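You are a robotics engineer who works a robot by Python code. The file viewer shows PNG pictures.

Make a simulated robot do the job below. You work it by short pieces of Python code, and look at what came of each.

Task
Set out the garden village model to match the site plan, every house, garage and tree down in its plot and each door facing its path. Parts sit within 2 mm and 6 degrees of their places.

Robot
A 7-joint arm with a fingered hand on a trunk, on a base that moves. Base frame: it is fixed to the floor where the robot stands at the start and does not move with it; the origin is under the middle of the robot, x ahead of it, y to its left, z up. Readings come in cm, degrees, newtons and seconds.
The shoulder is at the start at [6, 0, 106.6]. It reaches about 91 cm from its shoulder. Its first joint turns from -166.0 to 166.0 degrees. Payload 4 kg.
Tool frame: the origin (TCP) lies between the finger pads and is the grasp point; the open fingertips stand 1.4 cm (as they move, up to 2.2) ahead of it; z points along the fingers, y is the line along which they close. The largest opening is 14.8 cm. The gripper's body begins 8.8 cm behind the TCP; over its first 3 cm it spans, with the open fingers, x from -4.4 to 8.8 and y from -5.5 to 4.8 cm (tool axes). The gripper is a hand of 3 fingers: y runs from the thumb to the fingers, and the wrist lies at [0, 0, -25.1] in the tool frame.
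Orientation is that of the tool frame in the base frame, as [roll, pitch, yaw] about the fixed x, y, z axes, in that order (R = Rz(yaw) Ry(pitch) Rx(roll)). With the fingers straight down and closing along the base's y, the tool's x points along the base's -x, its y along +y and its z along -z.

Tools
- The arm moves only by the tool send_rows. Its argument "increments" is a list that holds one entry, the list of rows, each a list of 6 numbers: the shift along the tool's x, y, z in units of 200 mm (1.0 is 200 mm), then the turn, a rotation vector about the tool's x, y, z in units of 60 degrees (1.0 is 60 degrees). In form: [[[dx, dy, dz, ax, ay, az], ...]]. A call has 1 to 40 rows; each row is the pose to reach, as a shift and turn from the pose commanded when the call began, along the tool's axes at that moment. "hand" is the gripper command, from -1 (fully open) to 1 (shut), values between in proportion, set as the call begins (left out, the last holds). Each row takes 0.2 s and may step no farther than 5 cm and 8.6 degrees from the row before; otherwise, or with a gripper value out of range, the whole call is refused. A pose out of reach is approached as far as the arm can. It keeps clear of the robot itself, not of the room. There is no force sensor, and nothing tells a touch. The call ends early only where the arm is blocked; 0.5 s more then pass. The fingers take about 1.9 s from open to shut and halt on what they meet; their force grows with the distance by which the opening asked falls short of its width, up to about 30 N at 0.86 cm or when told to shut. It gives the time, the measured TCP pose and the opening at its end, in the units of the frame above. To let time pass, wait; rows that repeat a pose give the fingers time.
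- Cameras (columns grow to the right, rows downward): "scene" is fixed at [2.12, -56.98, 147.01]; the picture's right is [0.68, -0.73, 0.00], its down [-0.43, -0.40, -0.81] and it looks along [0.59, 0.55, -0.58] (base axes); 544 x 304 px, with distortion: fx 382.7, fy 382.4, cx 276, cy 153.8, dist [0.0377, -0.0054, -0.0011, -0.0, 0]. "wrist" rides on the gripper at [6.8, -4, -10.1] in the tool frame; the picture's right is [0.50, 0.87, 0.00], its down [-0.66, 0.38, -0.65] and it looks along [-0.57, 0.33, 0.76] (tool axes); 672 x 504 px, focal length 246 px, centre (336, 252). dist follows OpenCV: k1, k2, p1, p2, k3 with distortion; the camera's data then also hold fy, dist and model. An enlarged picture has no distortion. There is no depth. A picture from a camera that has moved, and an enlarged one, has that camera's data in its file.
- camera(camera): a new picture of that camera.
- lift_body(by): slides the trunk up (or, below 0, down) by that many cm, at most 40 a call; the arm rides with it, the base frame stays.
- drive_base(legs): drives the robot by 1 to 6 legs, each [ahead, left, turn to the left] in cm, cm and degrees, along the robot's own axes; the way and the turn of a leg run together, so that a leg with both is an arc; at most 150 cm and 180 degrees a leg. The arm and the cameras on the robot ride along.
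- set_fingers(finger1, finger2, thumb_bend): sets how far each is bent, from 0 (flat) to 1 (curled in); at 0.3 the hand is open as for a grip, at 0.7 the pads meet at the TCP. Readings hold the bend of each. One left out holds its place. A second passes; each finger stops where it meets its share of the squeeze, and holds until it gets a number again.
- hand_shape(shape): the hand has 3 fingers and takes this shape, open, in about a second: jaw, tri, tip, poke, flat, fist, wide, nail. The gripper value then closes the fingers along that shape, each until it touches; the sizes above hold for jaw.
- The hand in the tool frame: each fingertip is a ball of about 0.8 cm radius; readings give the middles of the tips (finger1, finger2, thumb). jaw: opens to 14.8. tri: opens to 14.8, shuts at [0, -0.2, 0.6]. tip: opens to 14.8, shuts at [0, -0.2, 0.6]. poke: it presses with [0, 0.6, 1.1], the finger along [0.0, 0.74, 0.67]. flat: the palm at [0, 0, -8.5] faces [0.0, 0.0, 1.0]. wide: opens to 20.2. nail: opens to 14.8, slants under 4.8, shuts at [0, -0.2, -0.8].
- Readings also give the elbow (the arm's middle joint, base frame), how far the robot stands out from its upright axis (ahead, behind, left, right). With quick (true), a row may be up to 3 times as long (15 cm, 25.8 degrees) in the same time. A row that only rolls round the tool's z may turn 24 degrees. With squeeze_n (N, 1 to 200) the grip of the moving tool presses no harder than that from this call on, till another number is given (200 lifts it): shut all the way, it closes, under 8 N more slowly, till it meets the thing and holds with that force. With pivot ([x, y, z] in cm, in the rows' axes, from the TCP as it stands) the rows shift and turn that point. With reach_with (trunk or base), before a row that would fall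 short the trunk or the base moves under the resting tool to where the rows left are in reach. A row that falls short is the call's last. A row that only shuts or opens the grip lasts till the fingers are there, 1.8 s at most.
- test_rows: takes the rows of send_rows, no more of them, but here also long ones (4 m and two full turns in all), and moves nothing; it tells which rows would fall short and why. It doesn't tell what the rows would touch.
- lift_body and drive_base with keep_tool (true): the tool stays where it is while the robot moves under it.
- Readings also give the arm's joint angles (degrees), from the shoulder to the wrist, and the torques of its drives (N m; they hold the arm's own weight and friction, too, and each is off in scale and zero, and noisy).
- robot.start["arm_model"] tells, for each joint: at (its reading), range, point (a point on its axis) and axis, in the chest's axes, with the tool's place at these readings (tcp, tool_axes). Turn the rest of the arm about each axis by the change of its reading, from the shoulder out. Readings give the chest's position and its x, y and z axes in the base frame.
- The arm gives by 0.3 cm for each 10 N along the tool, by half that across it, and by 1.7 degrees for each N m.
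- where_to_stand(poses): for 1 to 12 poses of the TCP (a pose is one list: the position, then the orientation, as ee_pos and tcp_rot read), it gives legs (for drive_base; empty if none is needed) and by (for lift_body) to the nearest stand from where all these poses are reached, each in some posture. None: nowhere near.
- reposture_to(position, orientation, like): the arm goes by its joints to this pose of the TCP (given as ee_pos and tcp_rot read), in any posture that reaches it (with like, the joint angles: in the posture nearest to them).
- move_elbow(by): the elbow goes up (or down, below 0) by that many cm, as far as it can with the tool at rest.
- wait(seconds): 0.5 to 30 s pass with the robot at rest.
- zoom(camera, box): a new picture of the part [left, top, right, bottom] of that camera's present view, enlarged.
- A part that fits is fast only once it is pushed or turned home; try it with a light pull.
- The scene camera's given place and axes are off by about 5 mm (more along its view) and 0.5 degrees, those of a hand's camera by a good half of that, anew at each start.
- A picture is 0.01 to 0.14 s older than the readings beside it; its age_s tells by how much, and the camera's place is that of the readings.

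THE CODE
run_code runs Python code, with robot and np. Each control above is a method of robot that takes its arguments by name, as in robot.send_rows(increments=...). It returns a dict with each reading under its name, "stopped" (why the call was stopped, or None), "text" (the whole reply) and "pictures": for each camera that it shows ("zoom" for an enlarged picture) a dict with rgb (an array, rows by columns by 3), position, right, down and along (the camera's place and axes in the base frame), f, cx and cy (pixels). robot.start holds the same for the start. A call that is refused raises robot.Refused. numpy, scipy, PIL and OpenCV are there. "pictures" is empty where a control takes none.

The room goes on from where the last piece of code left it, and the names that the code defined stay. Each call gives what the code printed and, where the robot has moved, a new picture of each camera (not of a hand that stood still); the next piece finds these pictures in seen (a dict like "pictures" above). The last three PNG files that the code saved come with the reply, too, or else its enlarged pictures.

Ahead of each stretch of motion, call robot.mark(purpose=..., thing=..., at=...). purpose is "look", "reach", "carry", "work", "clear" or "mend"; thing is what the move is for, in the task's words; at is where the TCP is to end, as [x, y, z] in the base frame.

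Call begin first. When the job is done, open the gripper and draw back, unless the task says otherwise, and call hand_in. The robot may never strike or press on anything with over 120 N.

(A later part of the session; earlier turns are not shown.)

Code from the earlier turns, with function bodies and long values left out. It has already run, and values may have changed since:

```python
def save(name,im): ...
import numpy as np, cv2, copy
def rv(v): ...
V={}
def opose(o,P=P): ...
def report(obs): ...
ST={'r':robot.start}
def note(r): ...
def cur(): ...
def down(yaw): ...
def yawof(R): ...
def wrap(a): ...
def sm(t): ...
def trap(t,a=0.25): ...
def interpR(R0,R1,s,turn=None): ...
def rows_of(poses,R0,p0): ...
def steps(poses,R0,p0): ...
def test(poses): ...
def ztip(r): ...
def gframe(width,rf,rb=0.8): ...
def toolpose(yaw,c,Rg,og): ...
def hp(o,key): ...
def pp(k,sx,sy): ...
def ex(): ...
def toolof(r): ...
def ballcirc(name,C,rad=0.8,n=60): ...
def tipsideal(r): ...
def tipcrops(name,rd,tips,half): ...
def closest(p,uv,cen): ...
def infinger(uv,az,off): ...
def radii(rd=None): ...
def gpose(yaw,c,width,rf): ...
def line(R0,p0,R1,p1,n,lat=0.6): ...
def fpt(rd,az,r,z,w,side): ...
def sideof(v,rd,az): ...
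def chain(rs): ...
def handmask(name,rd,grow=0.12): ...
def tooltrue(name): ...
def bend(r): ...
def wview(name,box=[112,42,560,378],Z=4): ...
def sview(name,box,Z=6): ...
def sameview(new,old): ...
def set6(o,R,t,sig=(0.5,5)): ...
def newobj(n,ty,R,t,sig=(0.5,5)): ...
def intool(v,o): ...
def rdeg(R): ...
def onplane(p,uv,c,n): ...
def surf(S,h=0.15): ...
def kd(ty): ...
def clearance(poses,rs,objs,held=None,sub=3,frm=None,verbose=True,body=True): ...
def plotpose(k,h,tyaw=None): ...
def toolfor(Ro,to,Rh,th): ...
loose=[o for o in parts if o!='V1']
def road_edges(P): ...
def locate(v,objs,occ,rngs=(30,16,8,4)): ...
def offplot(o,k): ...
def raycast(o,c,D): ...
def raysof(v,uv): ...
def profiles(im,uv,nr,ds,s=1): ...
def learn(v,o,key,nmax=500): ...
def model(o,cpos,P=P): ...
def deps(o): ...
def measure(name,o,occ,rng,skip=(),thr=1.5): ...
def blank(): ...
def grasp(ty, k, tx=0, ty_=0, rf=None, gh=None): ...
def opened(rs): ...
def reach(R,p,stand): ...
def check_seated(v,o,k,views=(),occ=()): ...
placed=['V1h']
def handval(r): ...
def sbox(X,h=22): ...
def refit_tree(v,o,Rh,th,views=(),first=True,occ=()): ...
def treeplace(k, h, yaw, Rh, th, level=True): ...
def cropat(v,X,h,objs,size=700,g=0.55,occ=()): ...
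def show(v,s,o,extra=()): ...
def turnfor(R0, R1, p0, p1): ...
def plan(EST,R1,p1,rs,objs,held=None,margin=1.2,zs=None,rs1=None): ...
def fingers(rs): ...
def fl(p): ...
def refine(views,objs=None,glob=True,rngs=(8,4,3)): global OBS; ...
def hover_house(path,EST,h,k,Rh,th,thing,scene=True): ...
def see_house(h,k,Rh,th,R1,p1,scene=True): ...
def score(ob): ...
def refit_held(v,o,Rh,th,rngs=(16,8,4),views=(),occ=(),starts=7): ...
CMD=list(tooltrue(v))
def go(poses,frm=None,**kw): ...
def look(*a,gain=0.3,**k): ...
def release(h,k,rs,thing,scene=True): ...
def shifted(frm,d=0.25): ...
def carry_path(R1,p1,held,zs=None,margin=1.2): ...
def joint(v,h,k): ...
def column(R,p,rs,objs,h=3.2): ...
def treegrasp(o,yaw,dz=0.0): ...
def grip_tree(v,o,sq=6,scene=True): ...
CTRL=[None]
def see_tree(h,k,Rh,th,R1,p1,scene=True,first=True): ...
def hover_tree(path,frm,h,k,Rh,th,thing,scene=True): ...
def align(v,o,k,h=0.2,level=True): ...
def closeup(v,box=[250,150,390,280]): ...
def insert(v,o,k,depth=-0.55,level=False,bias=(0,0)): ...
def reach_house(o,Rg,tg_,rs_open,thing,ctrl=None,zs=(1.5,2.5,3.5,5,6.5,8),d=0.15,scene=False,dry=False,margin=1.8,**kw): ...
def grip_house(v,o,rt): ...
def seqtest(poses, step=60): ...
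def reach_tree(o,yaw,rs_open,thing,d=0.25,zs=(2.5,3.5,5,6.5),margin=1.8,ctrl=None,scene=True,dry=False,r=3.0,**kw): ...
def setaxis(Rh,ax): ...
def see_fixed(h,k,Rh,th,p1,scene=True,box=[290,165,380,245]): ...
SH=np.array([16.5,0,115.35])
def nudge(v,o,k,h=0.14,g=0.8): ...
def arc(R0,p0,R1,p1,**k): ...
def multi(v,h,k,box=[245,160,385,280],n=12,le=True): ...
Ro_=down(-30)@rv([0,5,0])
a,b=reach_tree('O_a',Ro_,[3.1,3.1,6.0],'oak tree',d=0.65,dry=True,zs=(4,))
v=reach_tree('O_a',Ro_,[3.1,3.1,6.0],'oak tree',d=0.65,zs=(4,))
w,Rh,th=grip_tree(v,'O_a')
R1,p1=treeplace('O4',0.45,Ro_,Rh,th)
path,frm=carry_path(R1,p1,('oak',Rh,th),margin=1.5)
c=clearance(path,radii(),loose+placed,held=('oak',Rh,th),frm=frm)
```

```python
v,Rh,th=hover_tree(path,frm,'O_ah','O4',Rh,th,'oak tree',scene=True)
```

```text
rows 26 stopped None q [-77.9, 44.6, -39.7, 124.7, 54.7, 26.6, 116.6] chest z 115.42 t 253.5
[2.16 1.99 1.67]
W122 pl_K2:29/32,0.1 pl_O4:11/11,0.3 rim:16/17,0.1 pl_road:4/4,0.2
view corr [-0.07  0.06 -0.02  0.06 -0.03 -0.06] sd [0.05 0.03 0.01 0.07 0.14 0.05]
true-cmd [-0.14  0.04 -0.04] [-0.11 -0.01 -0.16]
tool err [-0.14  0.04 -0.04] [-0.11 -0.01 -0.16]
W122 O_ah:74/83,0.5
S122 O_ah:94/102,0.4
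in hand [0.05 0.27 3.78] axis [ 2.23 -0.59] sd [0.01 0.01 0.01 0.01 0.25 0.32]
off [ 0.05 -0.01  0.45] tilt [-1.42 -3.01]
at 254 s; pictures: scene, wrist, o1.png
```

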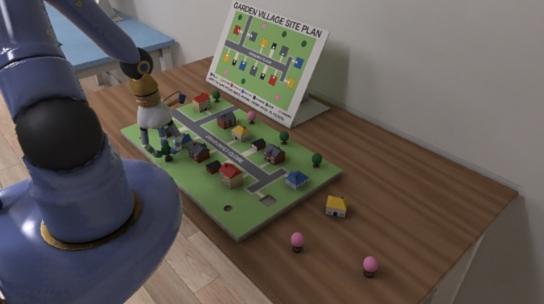

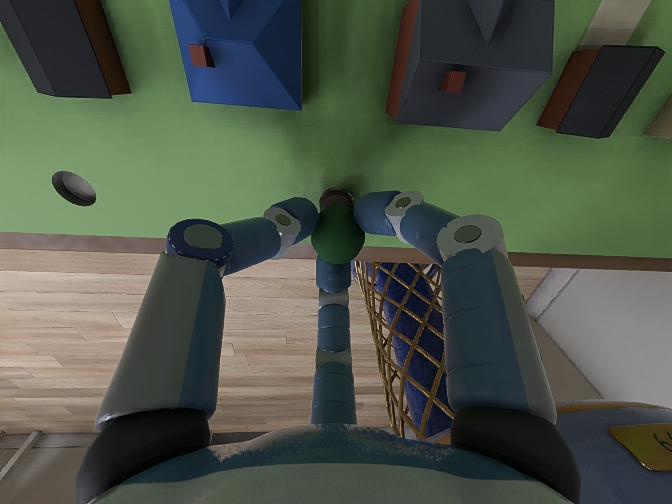

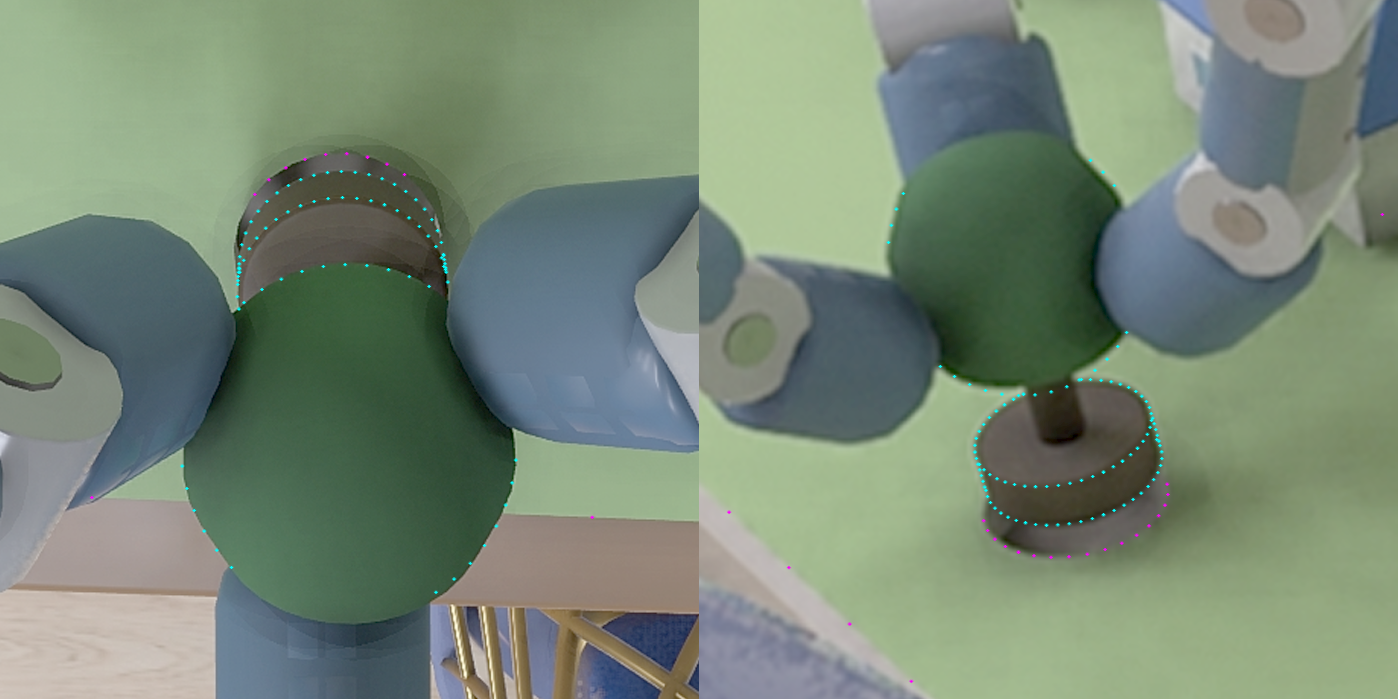

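```python
R1,p1=align(v,'O_ah','O4',h=0.27); print(radii())
v,Rh,th=see_tree('O_ah','O4',Rh,th,R1,p1,scene=True,first=False)
```

```text
rows 4 stopped None q [-73.6, 44.2, -37.8, 123.8, 55.5, 28.8, 113.2] chest z 115.42 t 254.6
[2.16 1.99 1.67]
W123 pl_K2:28/32,0.1 pl_O4:7/7,0.2 rim:16/16,0.1 pl_road:3/3,0.5
view corr [-0.16 -0.02  0.07  0.03 -0.06 -0.01] sd [0.05 0.04 0.01 0.08 0.15 0.06]
true-cmd [-0.03 -0.06 -0.02] [ 0.06 -0.06  0.09]
tool err [ 0.07 -0.09  0.01] [ 0.14 -0.05  0.2 ]
W123 O_ah:70/76,0.5
S123 O_ah:92/101,0.3
in hand [0.06 0.27 3.77] axis [ 2.17 -0.76] sd [0.01 0.01 0.01 0.01 0.24 0.32]
off [ 0.09 -0.08  0.28] tilt [-0.03 -0.02]
at 255 s; pictures: scene, wrist, o1.png
```

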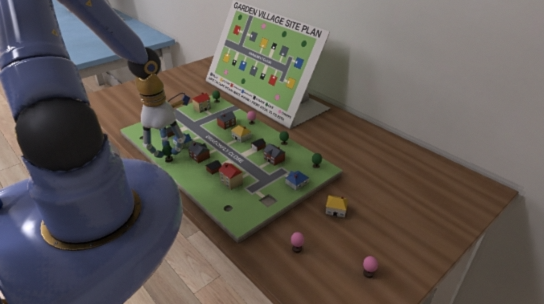

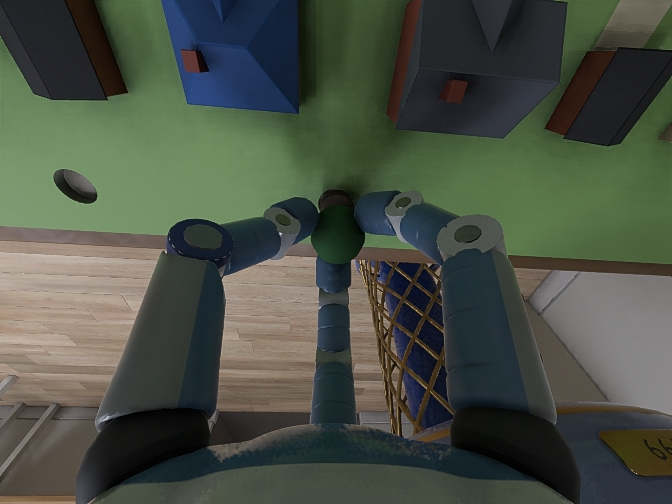

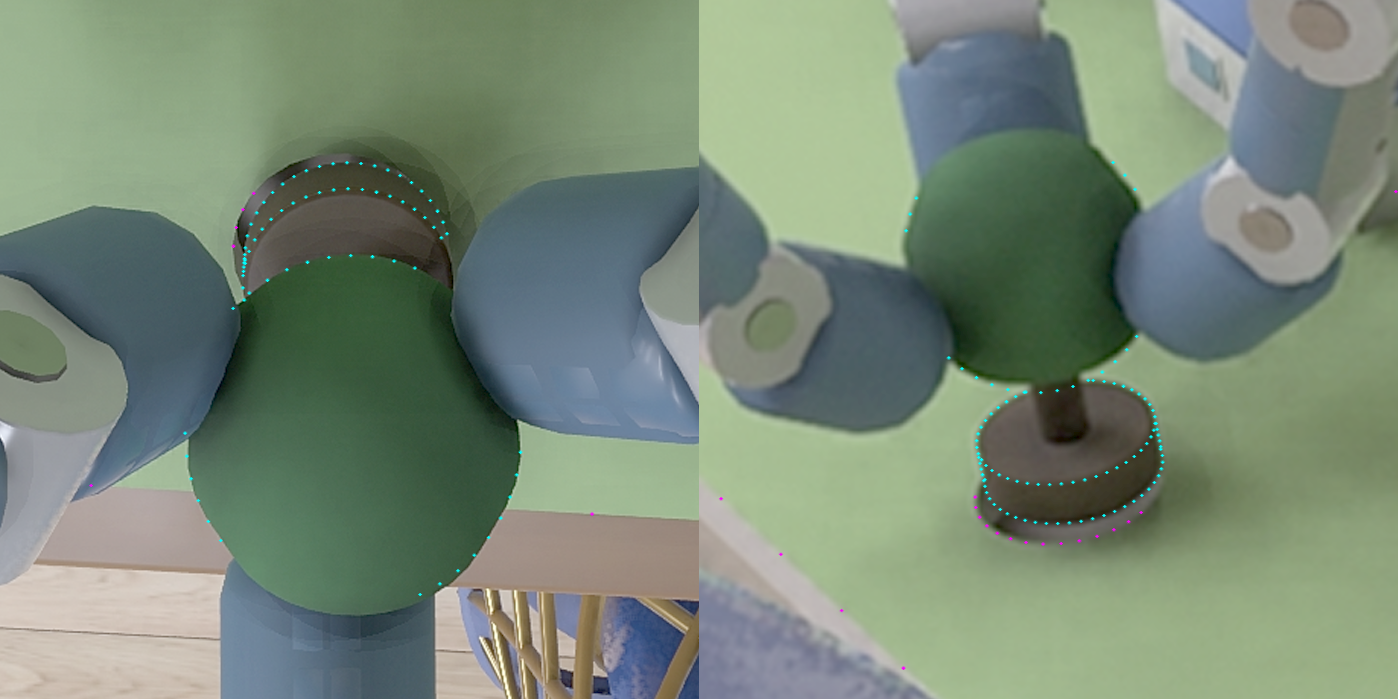

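```python
R1,p1=nudge(v,'O_ah','O4',0.12,g=0.8)
v=see_fixed('O_ah','O4',Rh,th,p1)
```

```text
rows 2 stopped None q [-73.7, 44.3, -37.5, 123.8, 55.7, 28.6, 113.3] chest z 115.42 t 255.1
W124 pl_K2:28/32,0.1 rim:16/17,0.1 pl_road:3/3,0.2
view corr [ 0.04  0.05 -0.02 -0.05  0.03  0.05] sd [0.08 0.07 0.01 0.15 0.21 0.12]
true-cmd [-0.07  0.01  0.01] [ 0.03 -0.04  0.07]
tool err [-0.05  0.06  0.03]
off [-0.03  0.03  0.15]
at 255 s; pictures: scene, wrist, o1.png
```

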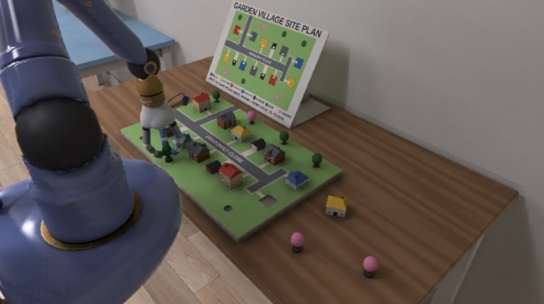

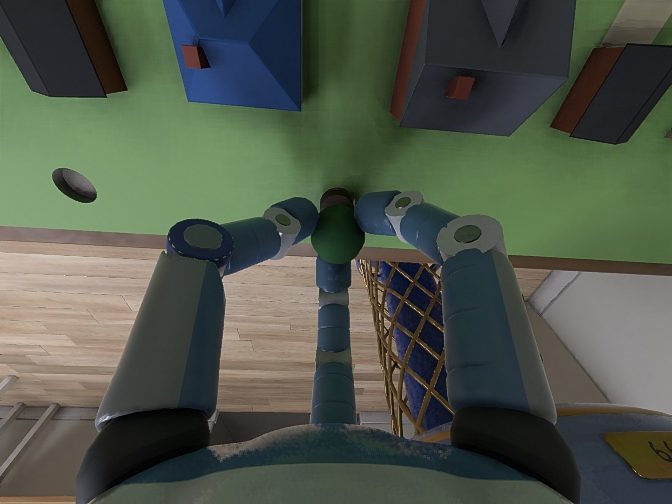

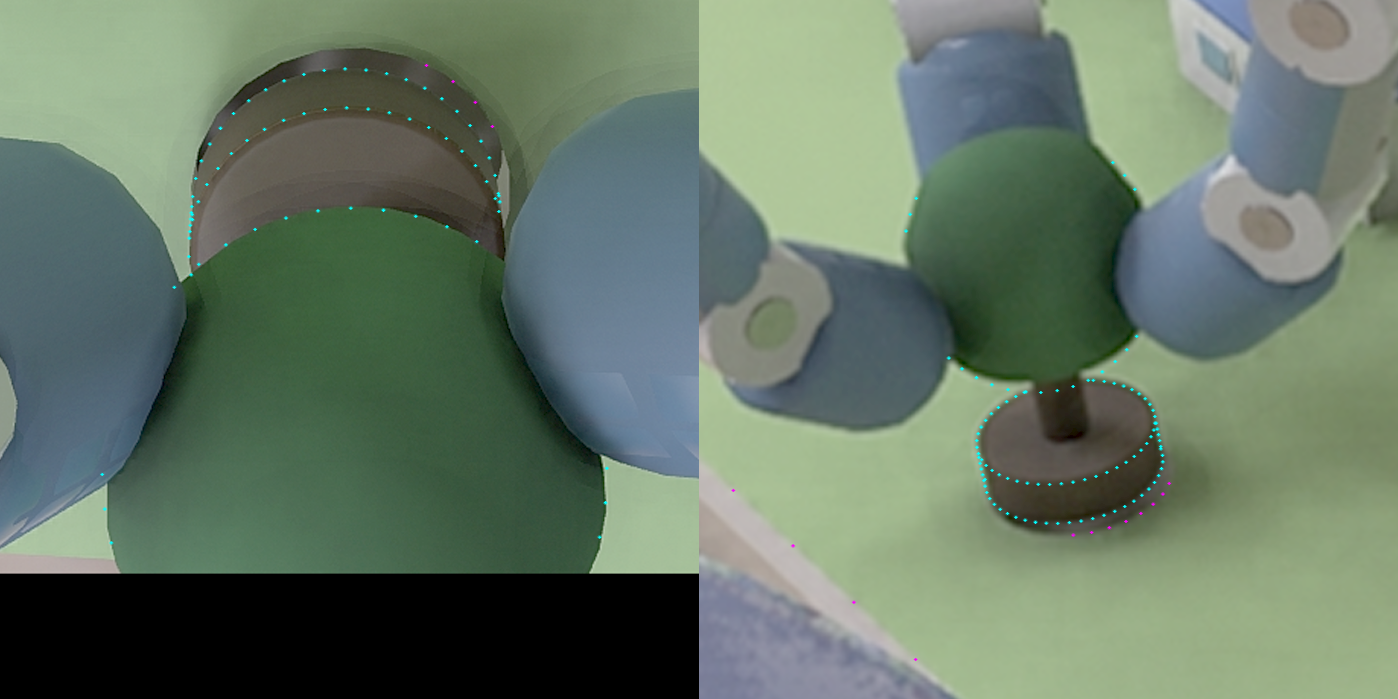

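```python
R1,p1=insert(v,'O_ah','O4',depth=-0.56,bias=(-0.015,0.01))
v=see_fixed('O_ah','O4',Rh,th,p1)
```

```text
rows 4 stopped None q [-72.6, 45.0, -36.2, 123.9, 57.0, 27.5, 112.0] chest z 115.42 t 256.4
W126 pl_K2:27/32,0.1 rim:16/16,0.1 pl_road:2/2,0.2
view corr [ 0.04 -0.02 -0.06  0.01  0.07  0.  ] sd [0.07 0.07 0.02 0.16 0.2  0.13]
true-cmd [-0.13 -0.08  0.03] [0.02 0.02 0.09]
tool err [-0.08 -0.09  0.02]
off [-0.09 -0.09 -0.54]
at 256 s; pictures: scene, wrist, o1.png
```

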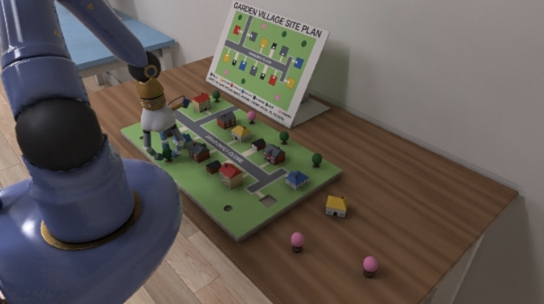

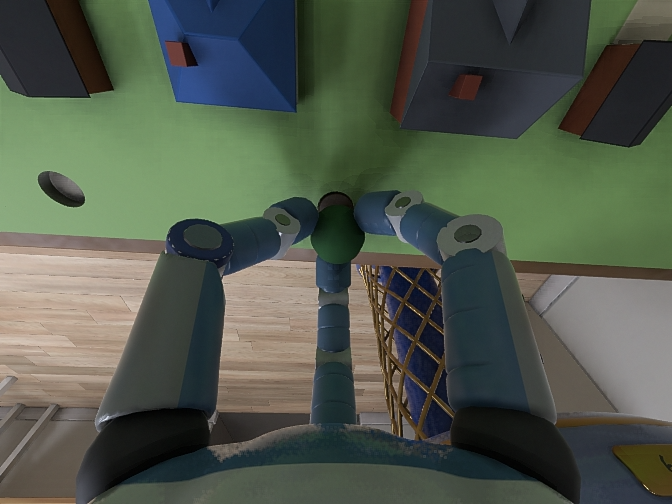

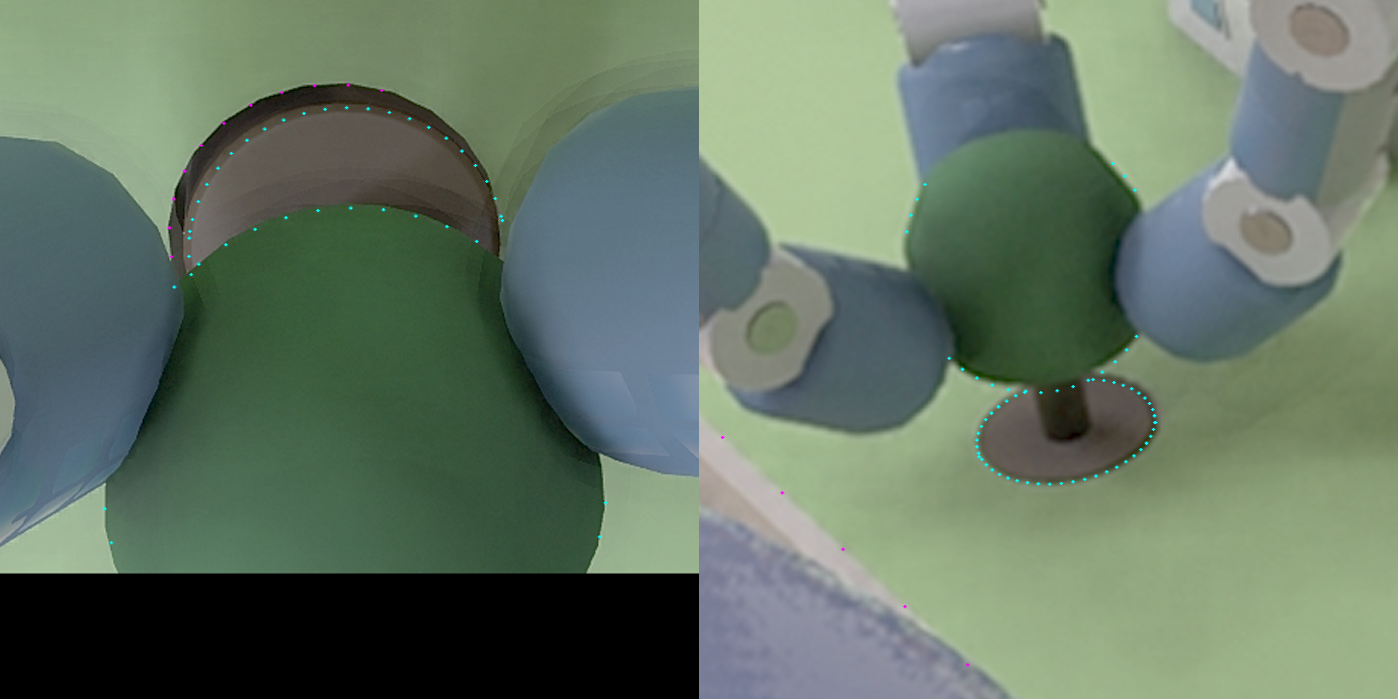

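```python
v=release('O_ah','O4',[3.15,3.15,5.9],'oak tree'); print(radii())
print(column(*CMD,radii(),placed),column(*CMD,[3.15,3.15,6],placed))
Rg,tg_,rs=grasp('cottage',180); A=toolfor(*opose('C1'),Rg,tg_); B=toolfor(*plotpose('Cend',-0.55),Rg,tg_)
print(robot.test_rows(increments=[rows_of(seqtest([(CMD[0],CMD[1]+[0,0,6]),A,(B[0],B[1]+[0,0,7]),B]),*cur())])['text'])
pa=reach_house('C1',Rg,tg_,[3.15,3.15,6.0],'cottage',d=0.0,dry=True,zs=(3.5,5,6.5)); print(test(pa))
for R,p in pa: print(p,round(reach(R,p,SH),1))
```

```text
fingers [3.17 2.86 3.69] [0.5  0.6  0.94] t 257.7
W128 pl_K2:26/32,0.1 rim:15/16,0.1 pl_road:2/2,0.6
view corr [ 0.03 -0.02 -0.06  0.03  0.04 -0.02] sd [0.08 0.07 0.02 0.16 0.2  0.13]
true-cmd [-0.1  -0.09  0.01] [ 0.02 -0.    0.03]
[3.17 2.86 3.69]
{'O_ah': 0.78} {'O_ah': 0.77}
every row is in reach
fingertips at the last pose, as now bent (base frame): [[48.7, -9.9, 83.7], [49.2, -4.6, 83.5], [54.1, -7.6, 83.2]]
plan: worst 0.17 dz 6.5 lead 0.45 tail 0.35 rows 19 turn 58 j7~-12 [4.2 4.8] {'O_ah': (0.82, 0), 'C1': (1.47, 18)} reach 52.5
clear {'C1': (0.59, 20), 'O_ah': (0.8, 0), 'table': (1.46, 21)}
(np.float64(4.20056238083605), np.float64(4.772025066200612)) [ 1.8  2.1  1.6  0.5  0.   0.   0.   0.   0.   0.   0.   0.   0.  -0.3 -1.5 -2.1 -1.8 -1.4 -1.  -0.6 -0.2]
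every row is in reach
fingertips at the last pose, as now bent (base frame): [[66.6, -23.1, 82.5], [61.8, -25.5, 82.4], [61.8, -19.7, 82.1]]
[45.3  24.35 85.85] 37.4
[45.3  24.35 87.63] 37.2
[45.47 23.91 89.69] 36.9
[46.11 22.23 91.32] 36.4
[47.22 19.31 91.82] 35.6
[48.7  15.45 91.82] 35.0
[50.2  11.52 91.82] 34.9
[51.7   7.6  91.82] 35.4
[53.2   3.68 91.82] 36.4
[54.7  -0.25 91.82] 37.8
[56.21 -4.17 91.82] 39.6
[57.71 -8.09 91.82] 41.8
[ 59.21 -12.02  91.82] 44.2
[ 60.71 -15.94  91.82] 46.9
[ 62.07 -19.5   91.48] 49.5
[ 62.96 -21.84  89.96] 51.3
[ 63.38 -22.93  87.9 ] 52.2
[ 63.41 -23.02  86.1 ] 52.4
[ 63.41 -23.02  84.71] 52.5
[ 63.41 -23.02  83.71] 52.7
[ 63.41 -23.02  83.12] 52.7
[ 63.41 -23.02  82.92] 52.8
at 258 s; pictures: scene, wrist, o1.png
```

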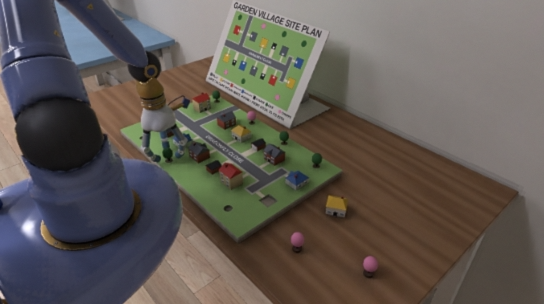

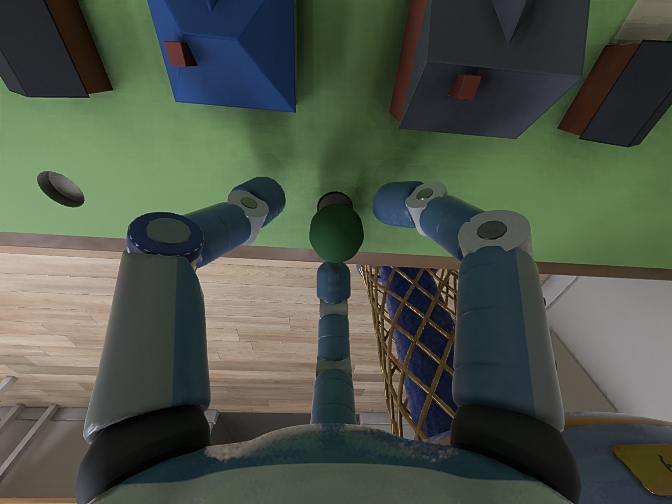

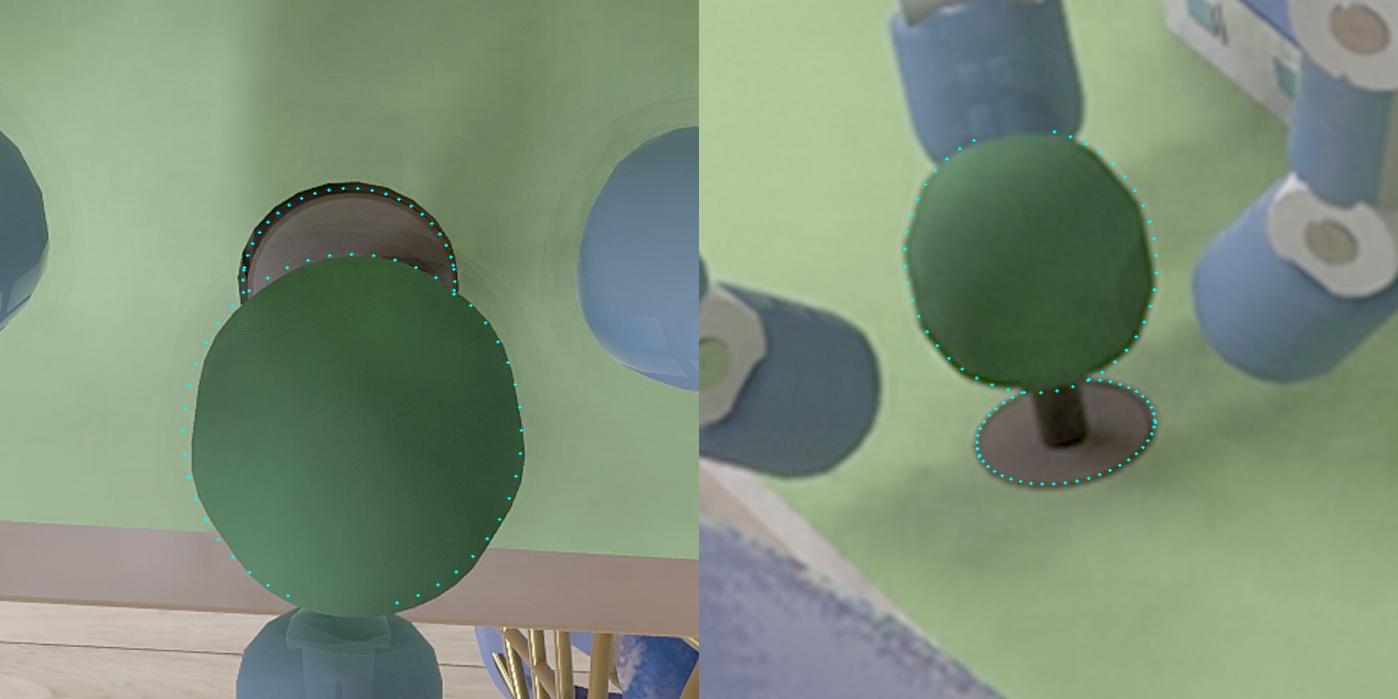

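```python
v=reach_house('C1',Rg,tg_,[3.15,3.15,6.0],'cottage',d=0.0,zs=(6.5,),scene=True,squeeze_n=10)
```

```text
plan: worst 0.17 dz 6.5 lead 0.45 tail 0.35 rows 19 turn 58 j7~-12 [4.2 4.8] {'O_ah': (0.82, 0), 'C1': (1.47, 18)} reach 52.5
clear {'C1': (0.59, 20), 'O_ah': (0.8, 0), 'table': (1.46, 21)}
(np.float64(4.20056238083605), np.float64(4.772025066200612)) [ 1.8  2.1  1.6  0.5  0.   0.   0.   0.   0.   0.   0.   0.   0.  -0.3 -1.5 -2.1 -1.8 -1.4 -1.  -0.6 -0.2]
rows 22 stopped None q [7.4, 59.4, -27.7, 87.0, 35.9, 42.7, 12.2] chest z 115.41 t 262.6
[3.17 3.23 6.01]
W129 rim:13/13,0.1 C1:142/163,0.2
view corr [ 0.03  0.02  0.04 -0.01 -0.18  0.02] sd [0.02 0.02 0.01 0.08 0.09 0.04]
true-cmd [0.14 0.03 0.13] [-0.1  -0.05 -0.09]
part off [-0.14 -0.05  0.13]
at 263 s; pictures: scene, wrist, o1.png
```

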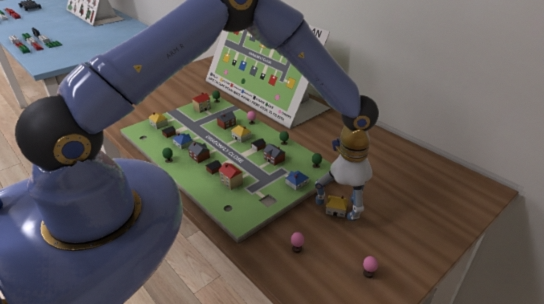

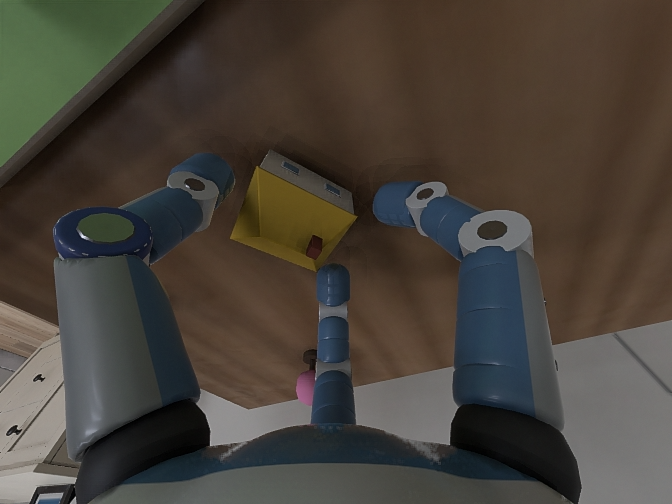

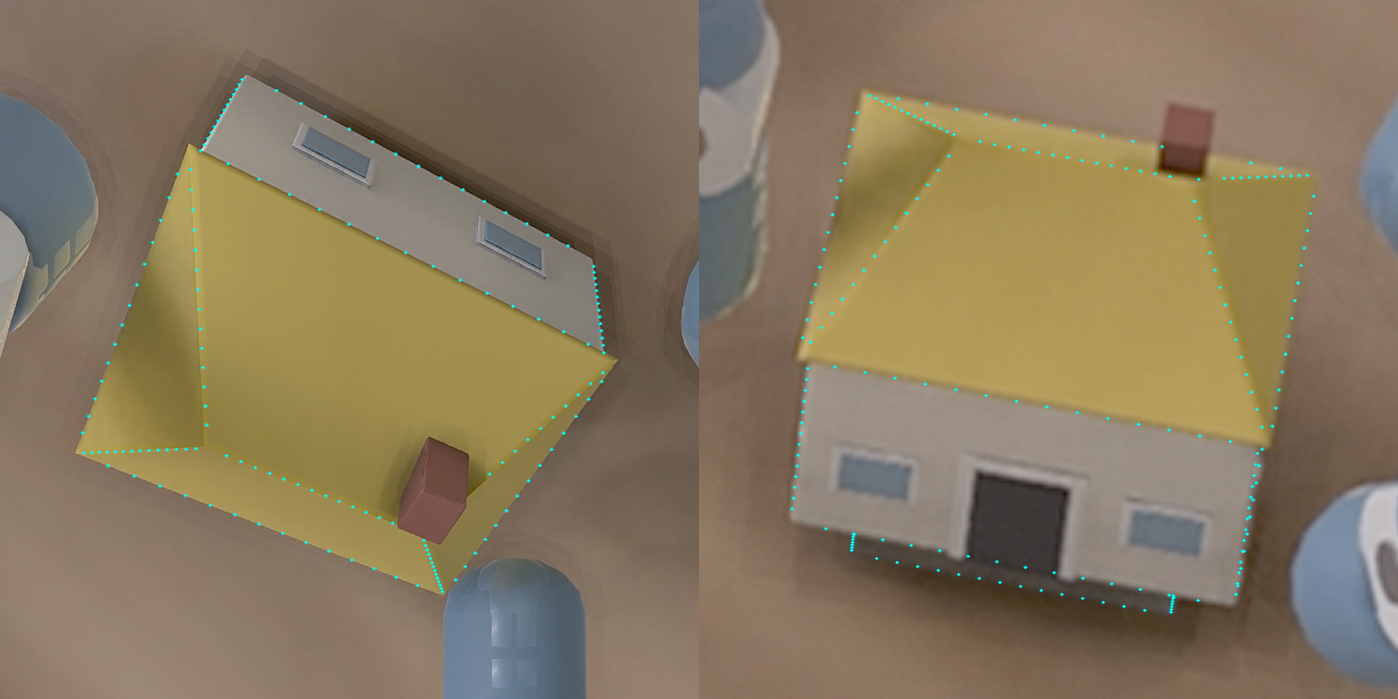

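```python
w,Rh,th=grip_house(v,'C1',4.87)
print(rdeg(Rh@Rg.T), th-tg_); print((np.array(ST['r']['fingertips'])-th)@Rh)
R1,p1=toolfor(*plotpose('Cend',0.5),Rh,th); CTRL[0]=None
path,frm=carry_path(R1,p1,('cottage',Rh,th),margin=1.5); print(steps(path,*frm))
for R,p in path: print(p,round(yawof(R)))
c=clearance(path,radii(),loose+placed,held=('cottage',Rh,th),frm=frm)
print(column(*toolfor(*plotpose('Cend',-0.55),Rh,th),radii(),placed,h=6)); print(test(path))
```

```text
fingers [2.11 2.08 5.  ] [0.89 0.86 0.67] t 263.9
[1.8  1.41 5.  ] [0.7  0.67 0.54]
starts [198, 53, 45, 42, 41, 32, 30]
W130 C1h:113/139,0.3 C1h~:394/500,0.2
in hand [-0.39 -2.13  2.83] axis [-0.12  1.16] sd [0.   0.01 0.01 0.06 0.1  0.07]
[1.16 0.07 5.11] [-0.39 -0.03  0.03]
[[-2.18  2.87  2.19]
 [ 0.51  2.93  2.22]
 [-0.2  -2.95  2.23]]
plan: worst 0.29 dz 3 lead 0.45 tail 0.35 rows 20 turn -117 j7~142 [2.  8.3] {'table*': (0.44, 0), 'board*': (0.95, 19), 'table': (1.91, 0)} reach 35.7
(np.float64(2.0226366833013603), np.float64(8.274236568043076))
[ 63.46 -23.01  83.89] 28
[ 63.45 -23.    85.91] 27
[ 63.23 -22.74  87.89] 25
[ 62.7  -22.13  88.71] 21
[ 61.88 -21.18  88.71] 13
[ 60.97 -20.12  88.71] 5
[ 60.05 -19.06  88.71] -3
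[ 59.14 -18.    88.71] -12
[ 58.22 -16.94  88.71] -20
[ 57.31 -15.88  88.71] -28
[ 56.4  -14.82  88.71] -36
[ 55.48 -13.77  88.71] -45
[ 54.57 -12.71  88.71] -53
[ 53.66 -11.65  88.71] -61
[ 52.74 -10.59  88.71] -69
[51.83 -9.53 88.71] -78
[51.09 -8.67 88.71] -84
[50.65 -8.16 87.92] -88
[50.51 -8.   86.48] -90
[50.51 -8.   85.71] -90
[50.51 -8.   85.39] -90
[50.51 -8.   85.26] -90
clear {'table*': (0.28, 0), 'board*': (0.5, 21), 'table': (1.75, 0), 'board': (1.99, 21)}
{'board': 0.94}
every row is in reach
fingertips at the last pose, as now bent (base frame): [[49.2, -9.5, 84.6], [49.4, -6.8, 84.7], [55.2, -8.0, 84.8]]
at 264 s; pictures: scene, wrist, o1.png
```

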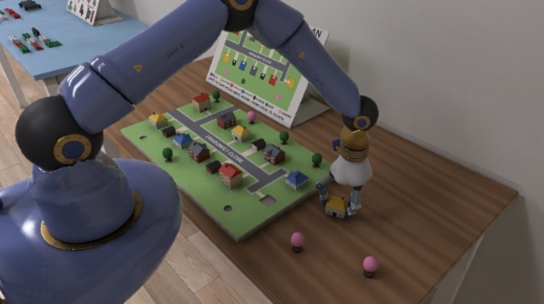

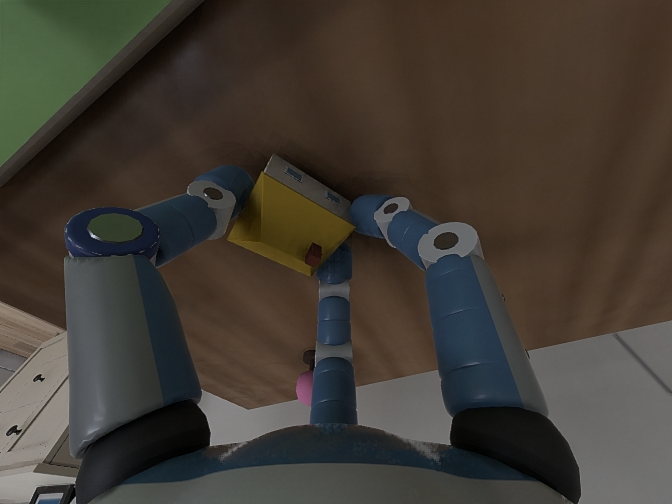

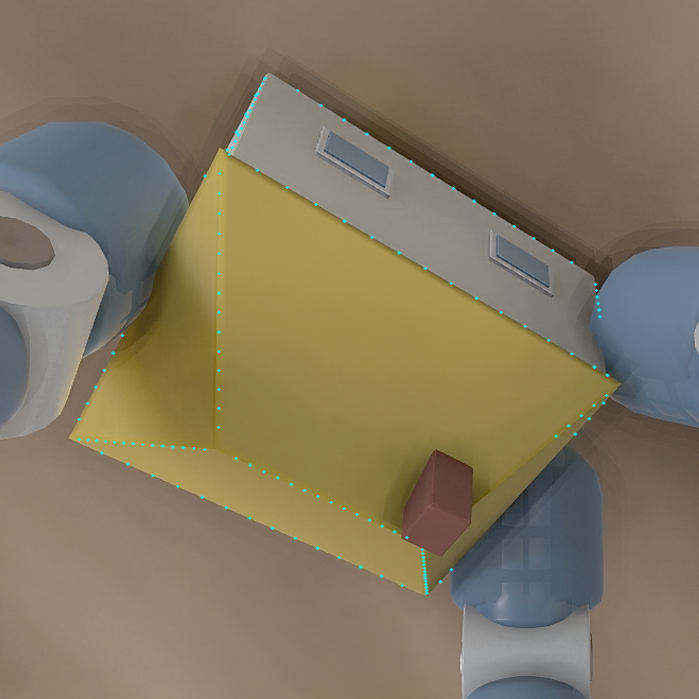

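```python
v,Rh,th=hover_house(path,frm,'C1h','Cend',Rh,th,'cottage',scene=True); joint(v,'C1h','Cend'); print((np.array(ST['r']['fingertips'])-th)@Rh)
```

```text
rows 22 stopped None q [-28.4, 49.9, -48.0, 127.0, 67.8, 37.9, 108.6] chest z 115.43 t 269.1
[1.62 1.15 4.91]
W131 pl_Cend:6/10,0.2 pl_K3:32/32,0.1 rim:23/23,0.2 pl_road:48/50,0.1 K_a:1/2,1.9
view corr [-0.01  0.2  -0.03  0.04 -0.14 -0.04] sd [0.02 0.01 0.02 0.07 0.04 0.03]
true-cmd [0.06 0.03 0.05] [0.01 0.26 0.13]
tool err [0.06 0.03 0.05] [0.01 0.26 0.13]
starts [152, 151, 151, 151, 151, 150, 49]
W131 C1h:94/106,0.1 C1h~:251/500,0.1
in hand [-0.24 -2.02  2.88] axis [-0.09 -0.55] sd [0.01 0.   0.01 0.09 0.07 0.12]
off (array([-0.05, -0.12,  0.49]), array([-0.08,  1.97,  3.43]))
S131 C1h:50/52,0.8
W131 C1h:93/106,0.1 C1h~:251/500,0.1
S131 C1h:50/52,0.8
joint off (array([-0.06, -0.12,  0.5 ]), array([-0.06,  1.99,  3.44]))
[[-1.67  2.91  2.02]
 [ 0.51  2.83  2.17]
 [-0.19 -2.87  2.3 ]]
at 269 s; pictures: scene, wrist, o1.png
```

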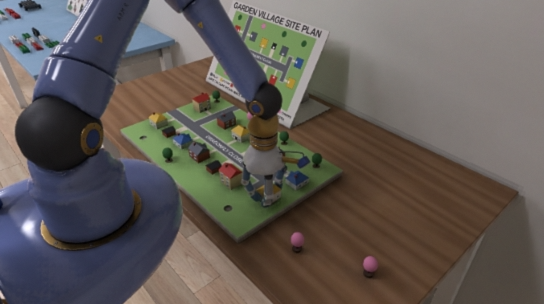

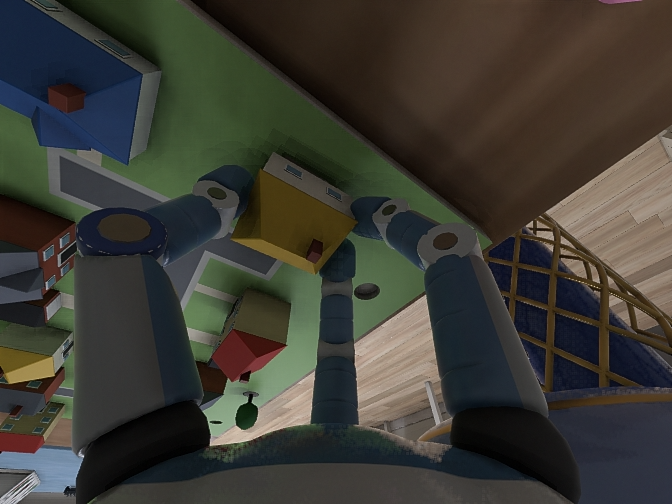

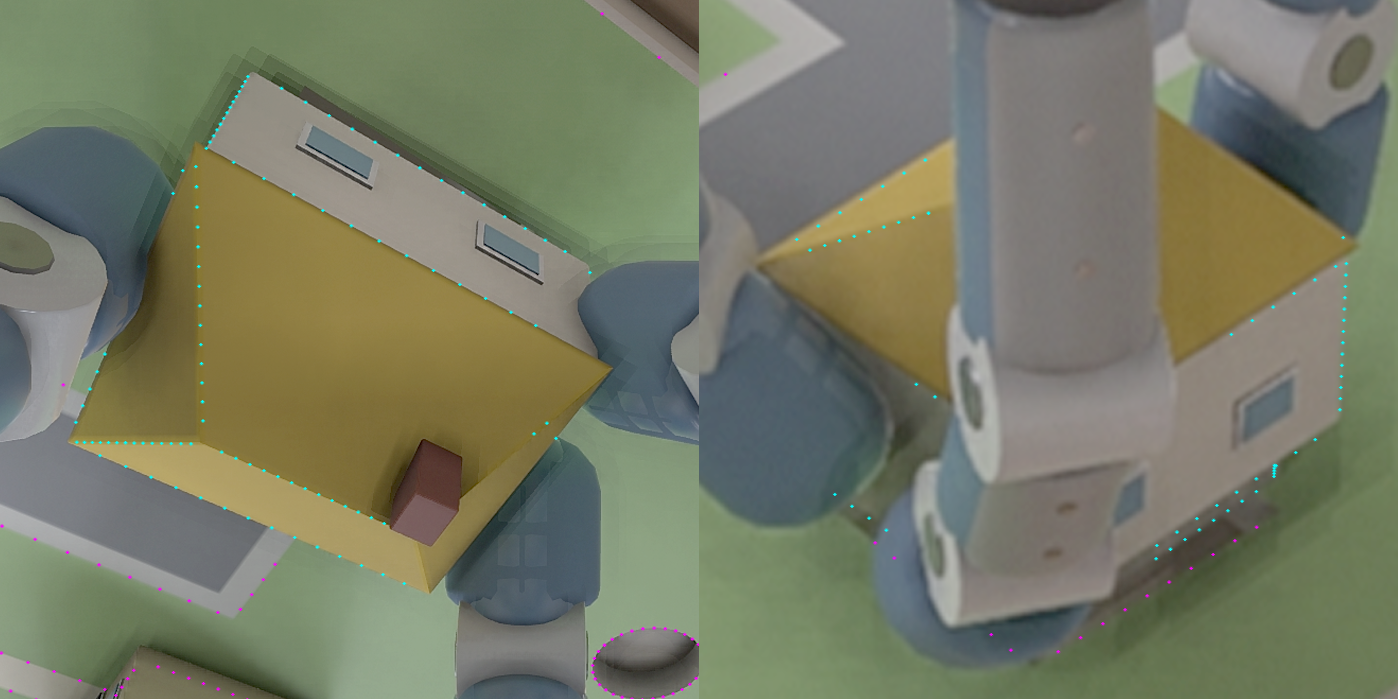

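```python
Rh,th=intool(v,'C1h')
R1,p1=align(v,'C1h','Cend',h=0.2); print(radii())
v,Rh,th=see_house('C1h','Cend',Rh,th,R1,p1,scene=True); joint(v,'C1h','Cend')
```

```text
rows 4 stopped None q [-28.0, 49.0, -46.5, 129.1, 72.7, 35.0, 107.6] chest z 115.44 t 270.2
[1.62 1.15 4.91]
W132 pl_K3:32/32,0.1 rim:23/23,0.1 pl_road:47/49,0.1
view corr [ 0.05 -0.01  0.04  0.02  0.08 -0.05] sd [0.03 0.02 0.02 0.08 0.05 0.04]
true-cmd [-0.05  0.09 -0.02] [-0.08  0.14  0.01]
tool err [-0.09  0.07 -0.05] [-0.09 -0.05 -0.09]
starts [166, 166, 166, 166, 165, 165, 165]
W132 C1h:103/114,0.1 C1h~:280/500,0.1
in hand [-0.24 -2.02  2.88] axis [-0.09 -0.57] sd [0.01 0.   0.01 0.08 0.08 0.11]
off (array([-0.09,  0.06,  0.15]), array([-0.1 , -0.06, -0.06]))
S132 C1h:47/51,0.4
W132 C1h:103/114,0.1 C1h~:281/500,0.1
S132 C1h:47/51,0.4
joint off (array([-0.09,  0.06,  0.15]), array([-0.11, -0.08, -0.07]))
at 270 s; pictures: scene, wrist, o1.png
```

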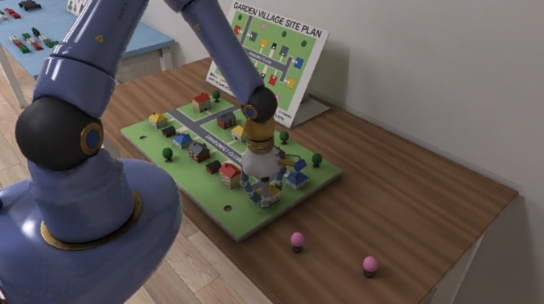

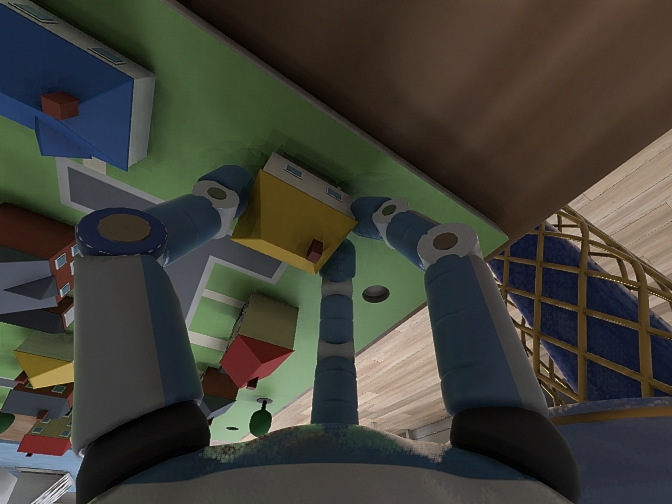

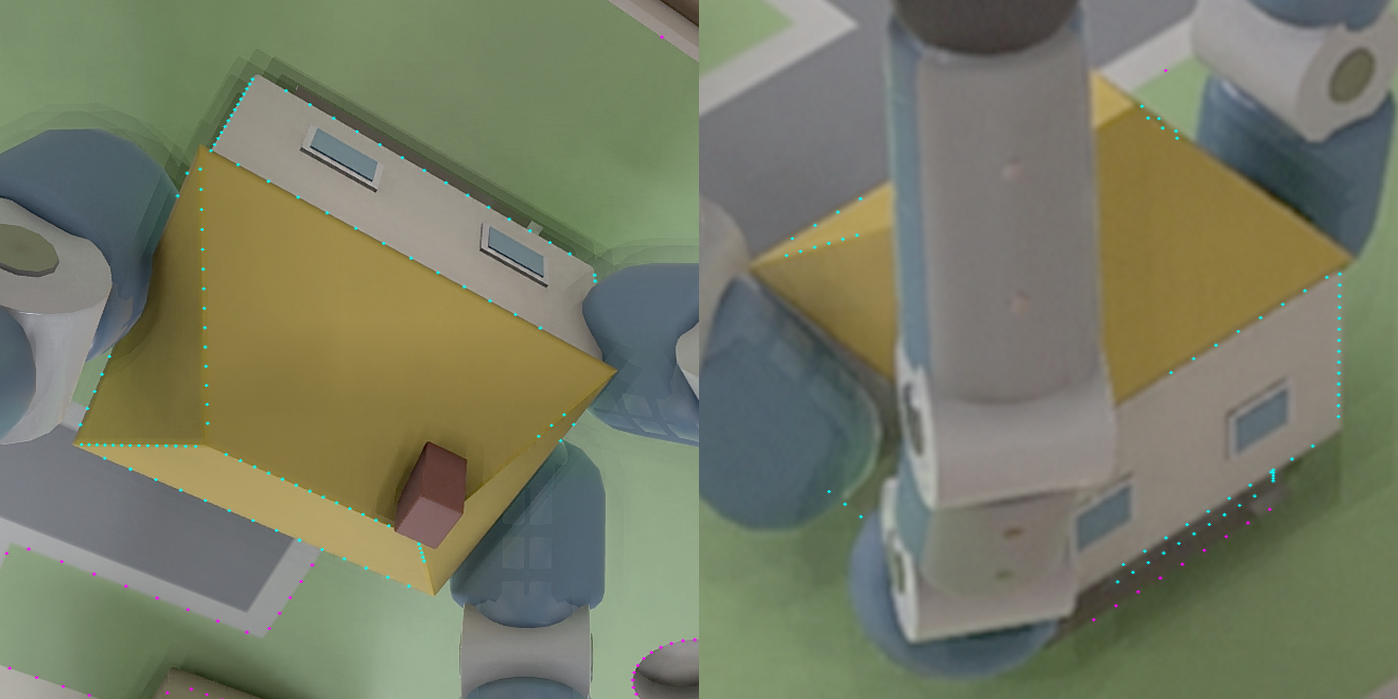

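```python
R1,p1=nudge(v,'C1h','Cend',0.06,g=0.7)
v,Rh,th=see_house('C1h','Cend',Rh,th,R1,p1,scene=True)
```

```text
rows 2 stopped None q [-27.8, 49.1, -46.5, 128.9, 72.7, 35.1, 107.6] chest z 115.44 t 270.7
W133 pl_K3:32/32,0.1 rim:25/25,0.1 pl_road:49/52,0.1
view corr [ 0.11  0.   -0.08 -0.03 -0.08 -0.03] sd [0.03 0.02 0.02 0.08 0.05 0.04]
true-cmd [-0.03  0.04  0.05] [-0.06  0.1   0.02]
tool err [ 0.01 -0.02  0.06] [-0.    0.    0.01]
starts [160, 160, 160, 160, 160, 160, 160]
W133 C1h:97/108,0.1 C1h~:265/500,0.1
in hand [-0.24 -2.02  2.88] axis [-0.09 -0.56] sd [0.01 0.   0.01 0.09 0.08 0.11]
off (array([-0.02, -0.  ,  0.12]), array([-0.11, -0.07, -0.06]))
S133 C1h:51/51,1.1
at 271 s; pictures: scene, wrist, o1.png
```

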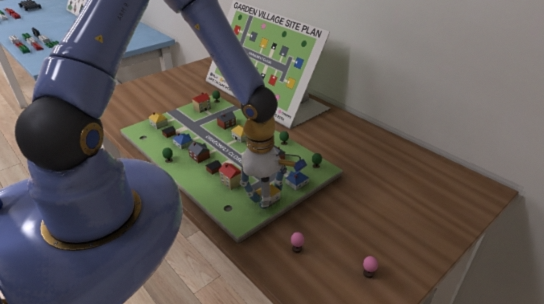

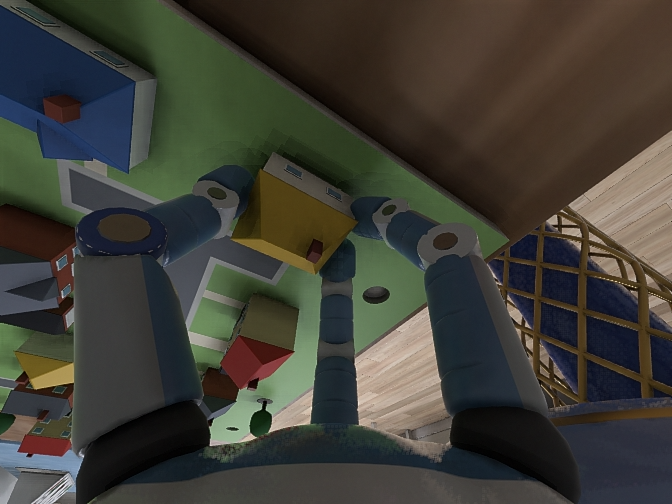

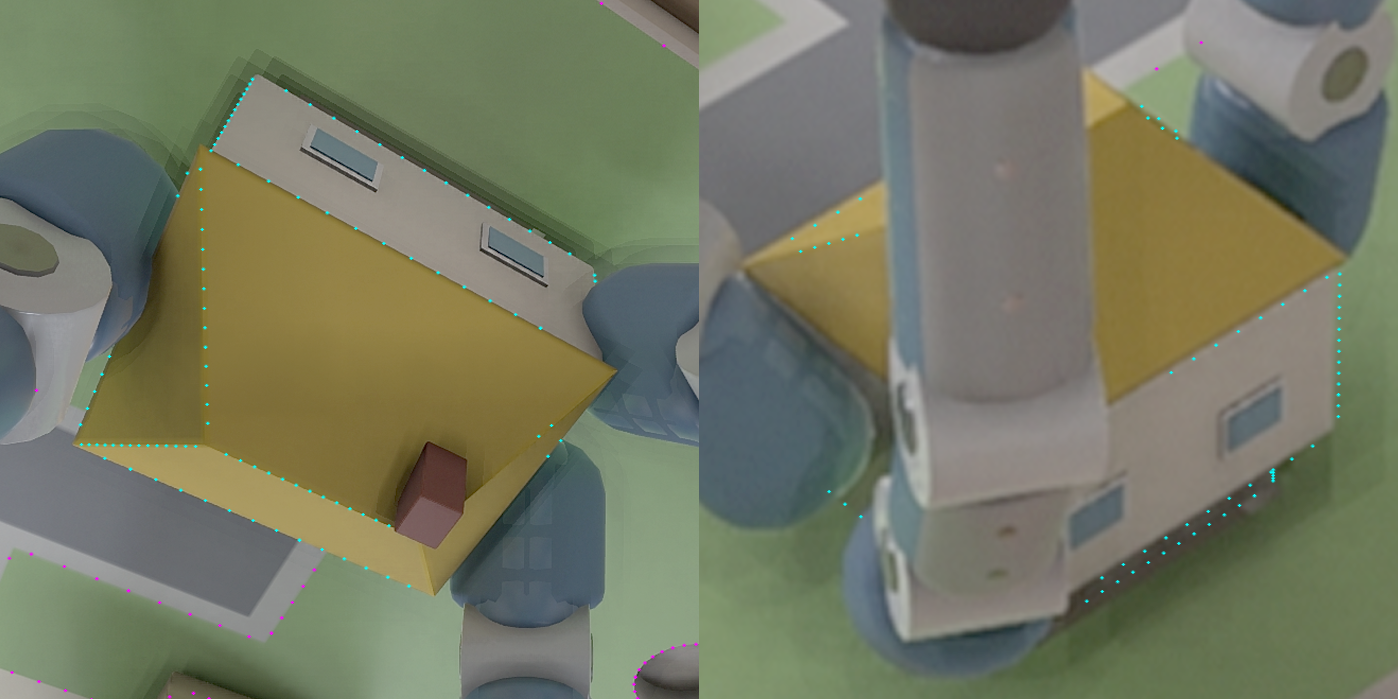

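```python
s='S133b'; sview(s,sbox(plotpose('Cend',2)[1])); handmask(s,ST['r'],0.0)
for s_ in ('S132','S133','S133b'):
    print(s_,V[s_]['p'].get('age_s'),V[s_]['p']['cx'],V[s_]['p']['cy']); report([measure(s_,'C1h',loose+placed,4,(4,5))]+[measure(s_,b,loose+placed+['C1h'],4,(4,5)) for b in ('pl_road','rim')])
import cv2
a,b,c=[V[x]['p']['rgb'].astype(float) for x in ('S132','S133','S133b')]
save('o1.png',np.clip(np.concatenate([np.abs(a-b)*5,np.abs(b-c)*5,c],1),0,255).astype(np.uint8))
```

```text
S132 None 312.3440036604877 -94.56707868253454
S132 C1h:34/52,1.4 pl_road:2/3,0.1 rim:17/17,0.2
S133 None 312.3440036604877 -94.56707868253454
S133 C1h:51/51,1.1 pl_road:2/4,0.1 rim:17/17,0.2
S133b None 312.3440036604877 -94.56707868253454
S133b C1h:51/52,1.1 pl_road:2/4,0.2 rim:17/17,0.2
at 271 s; pictures: o1.png
```

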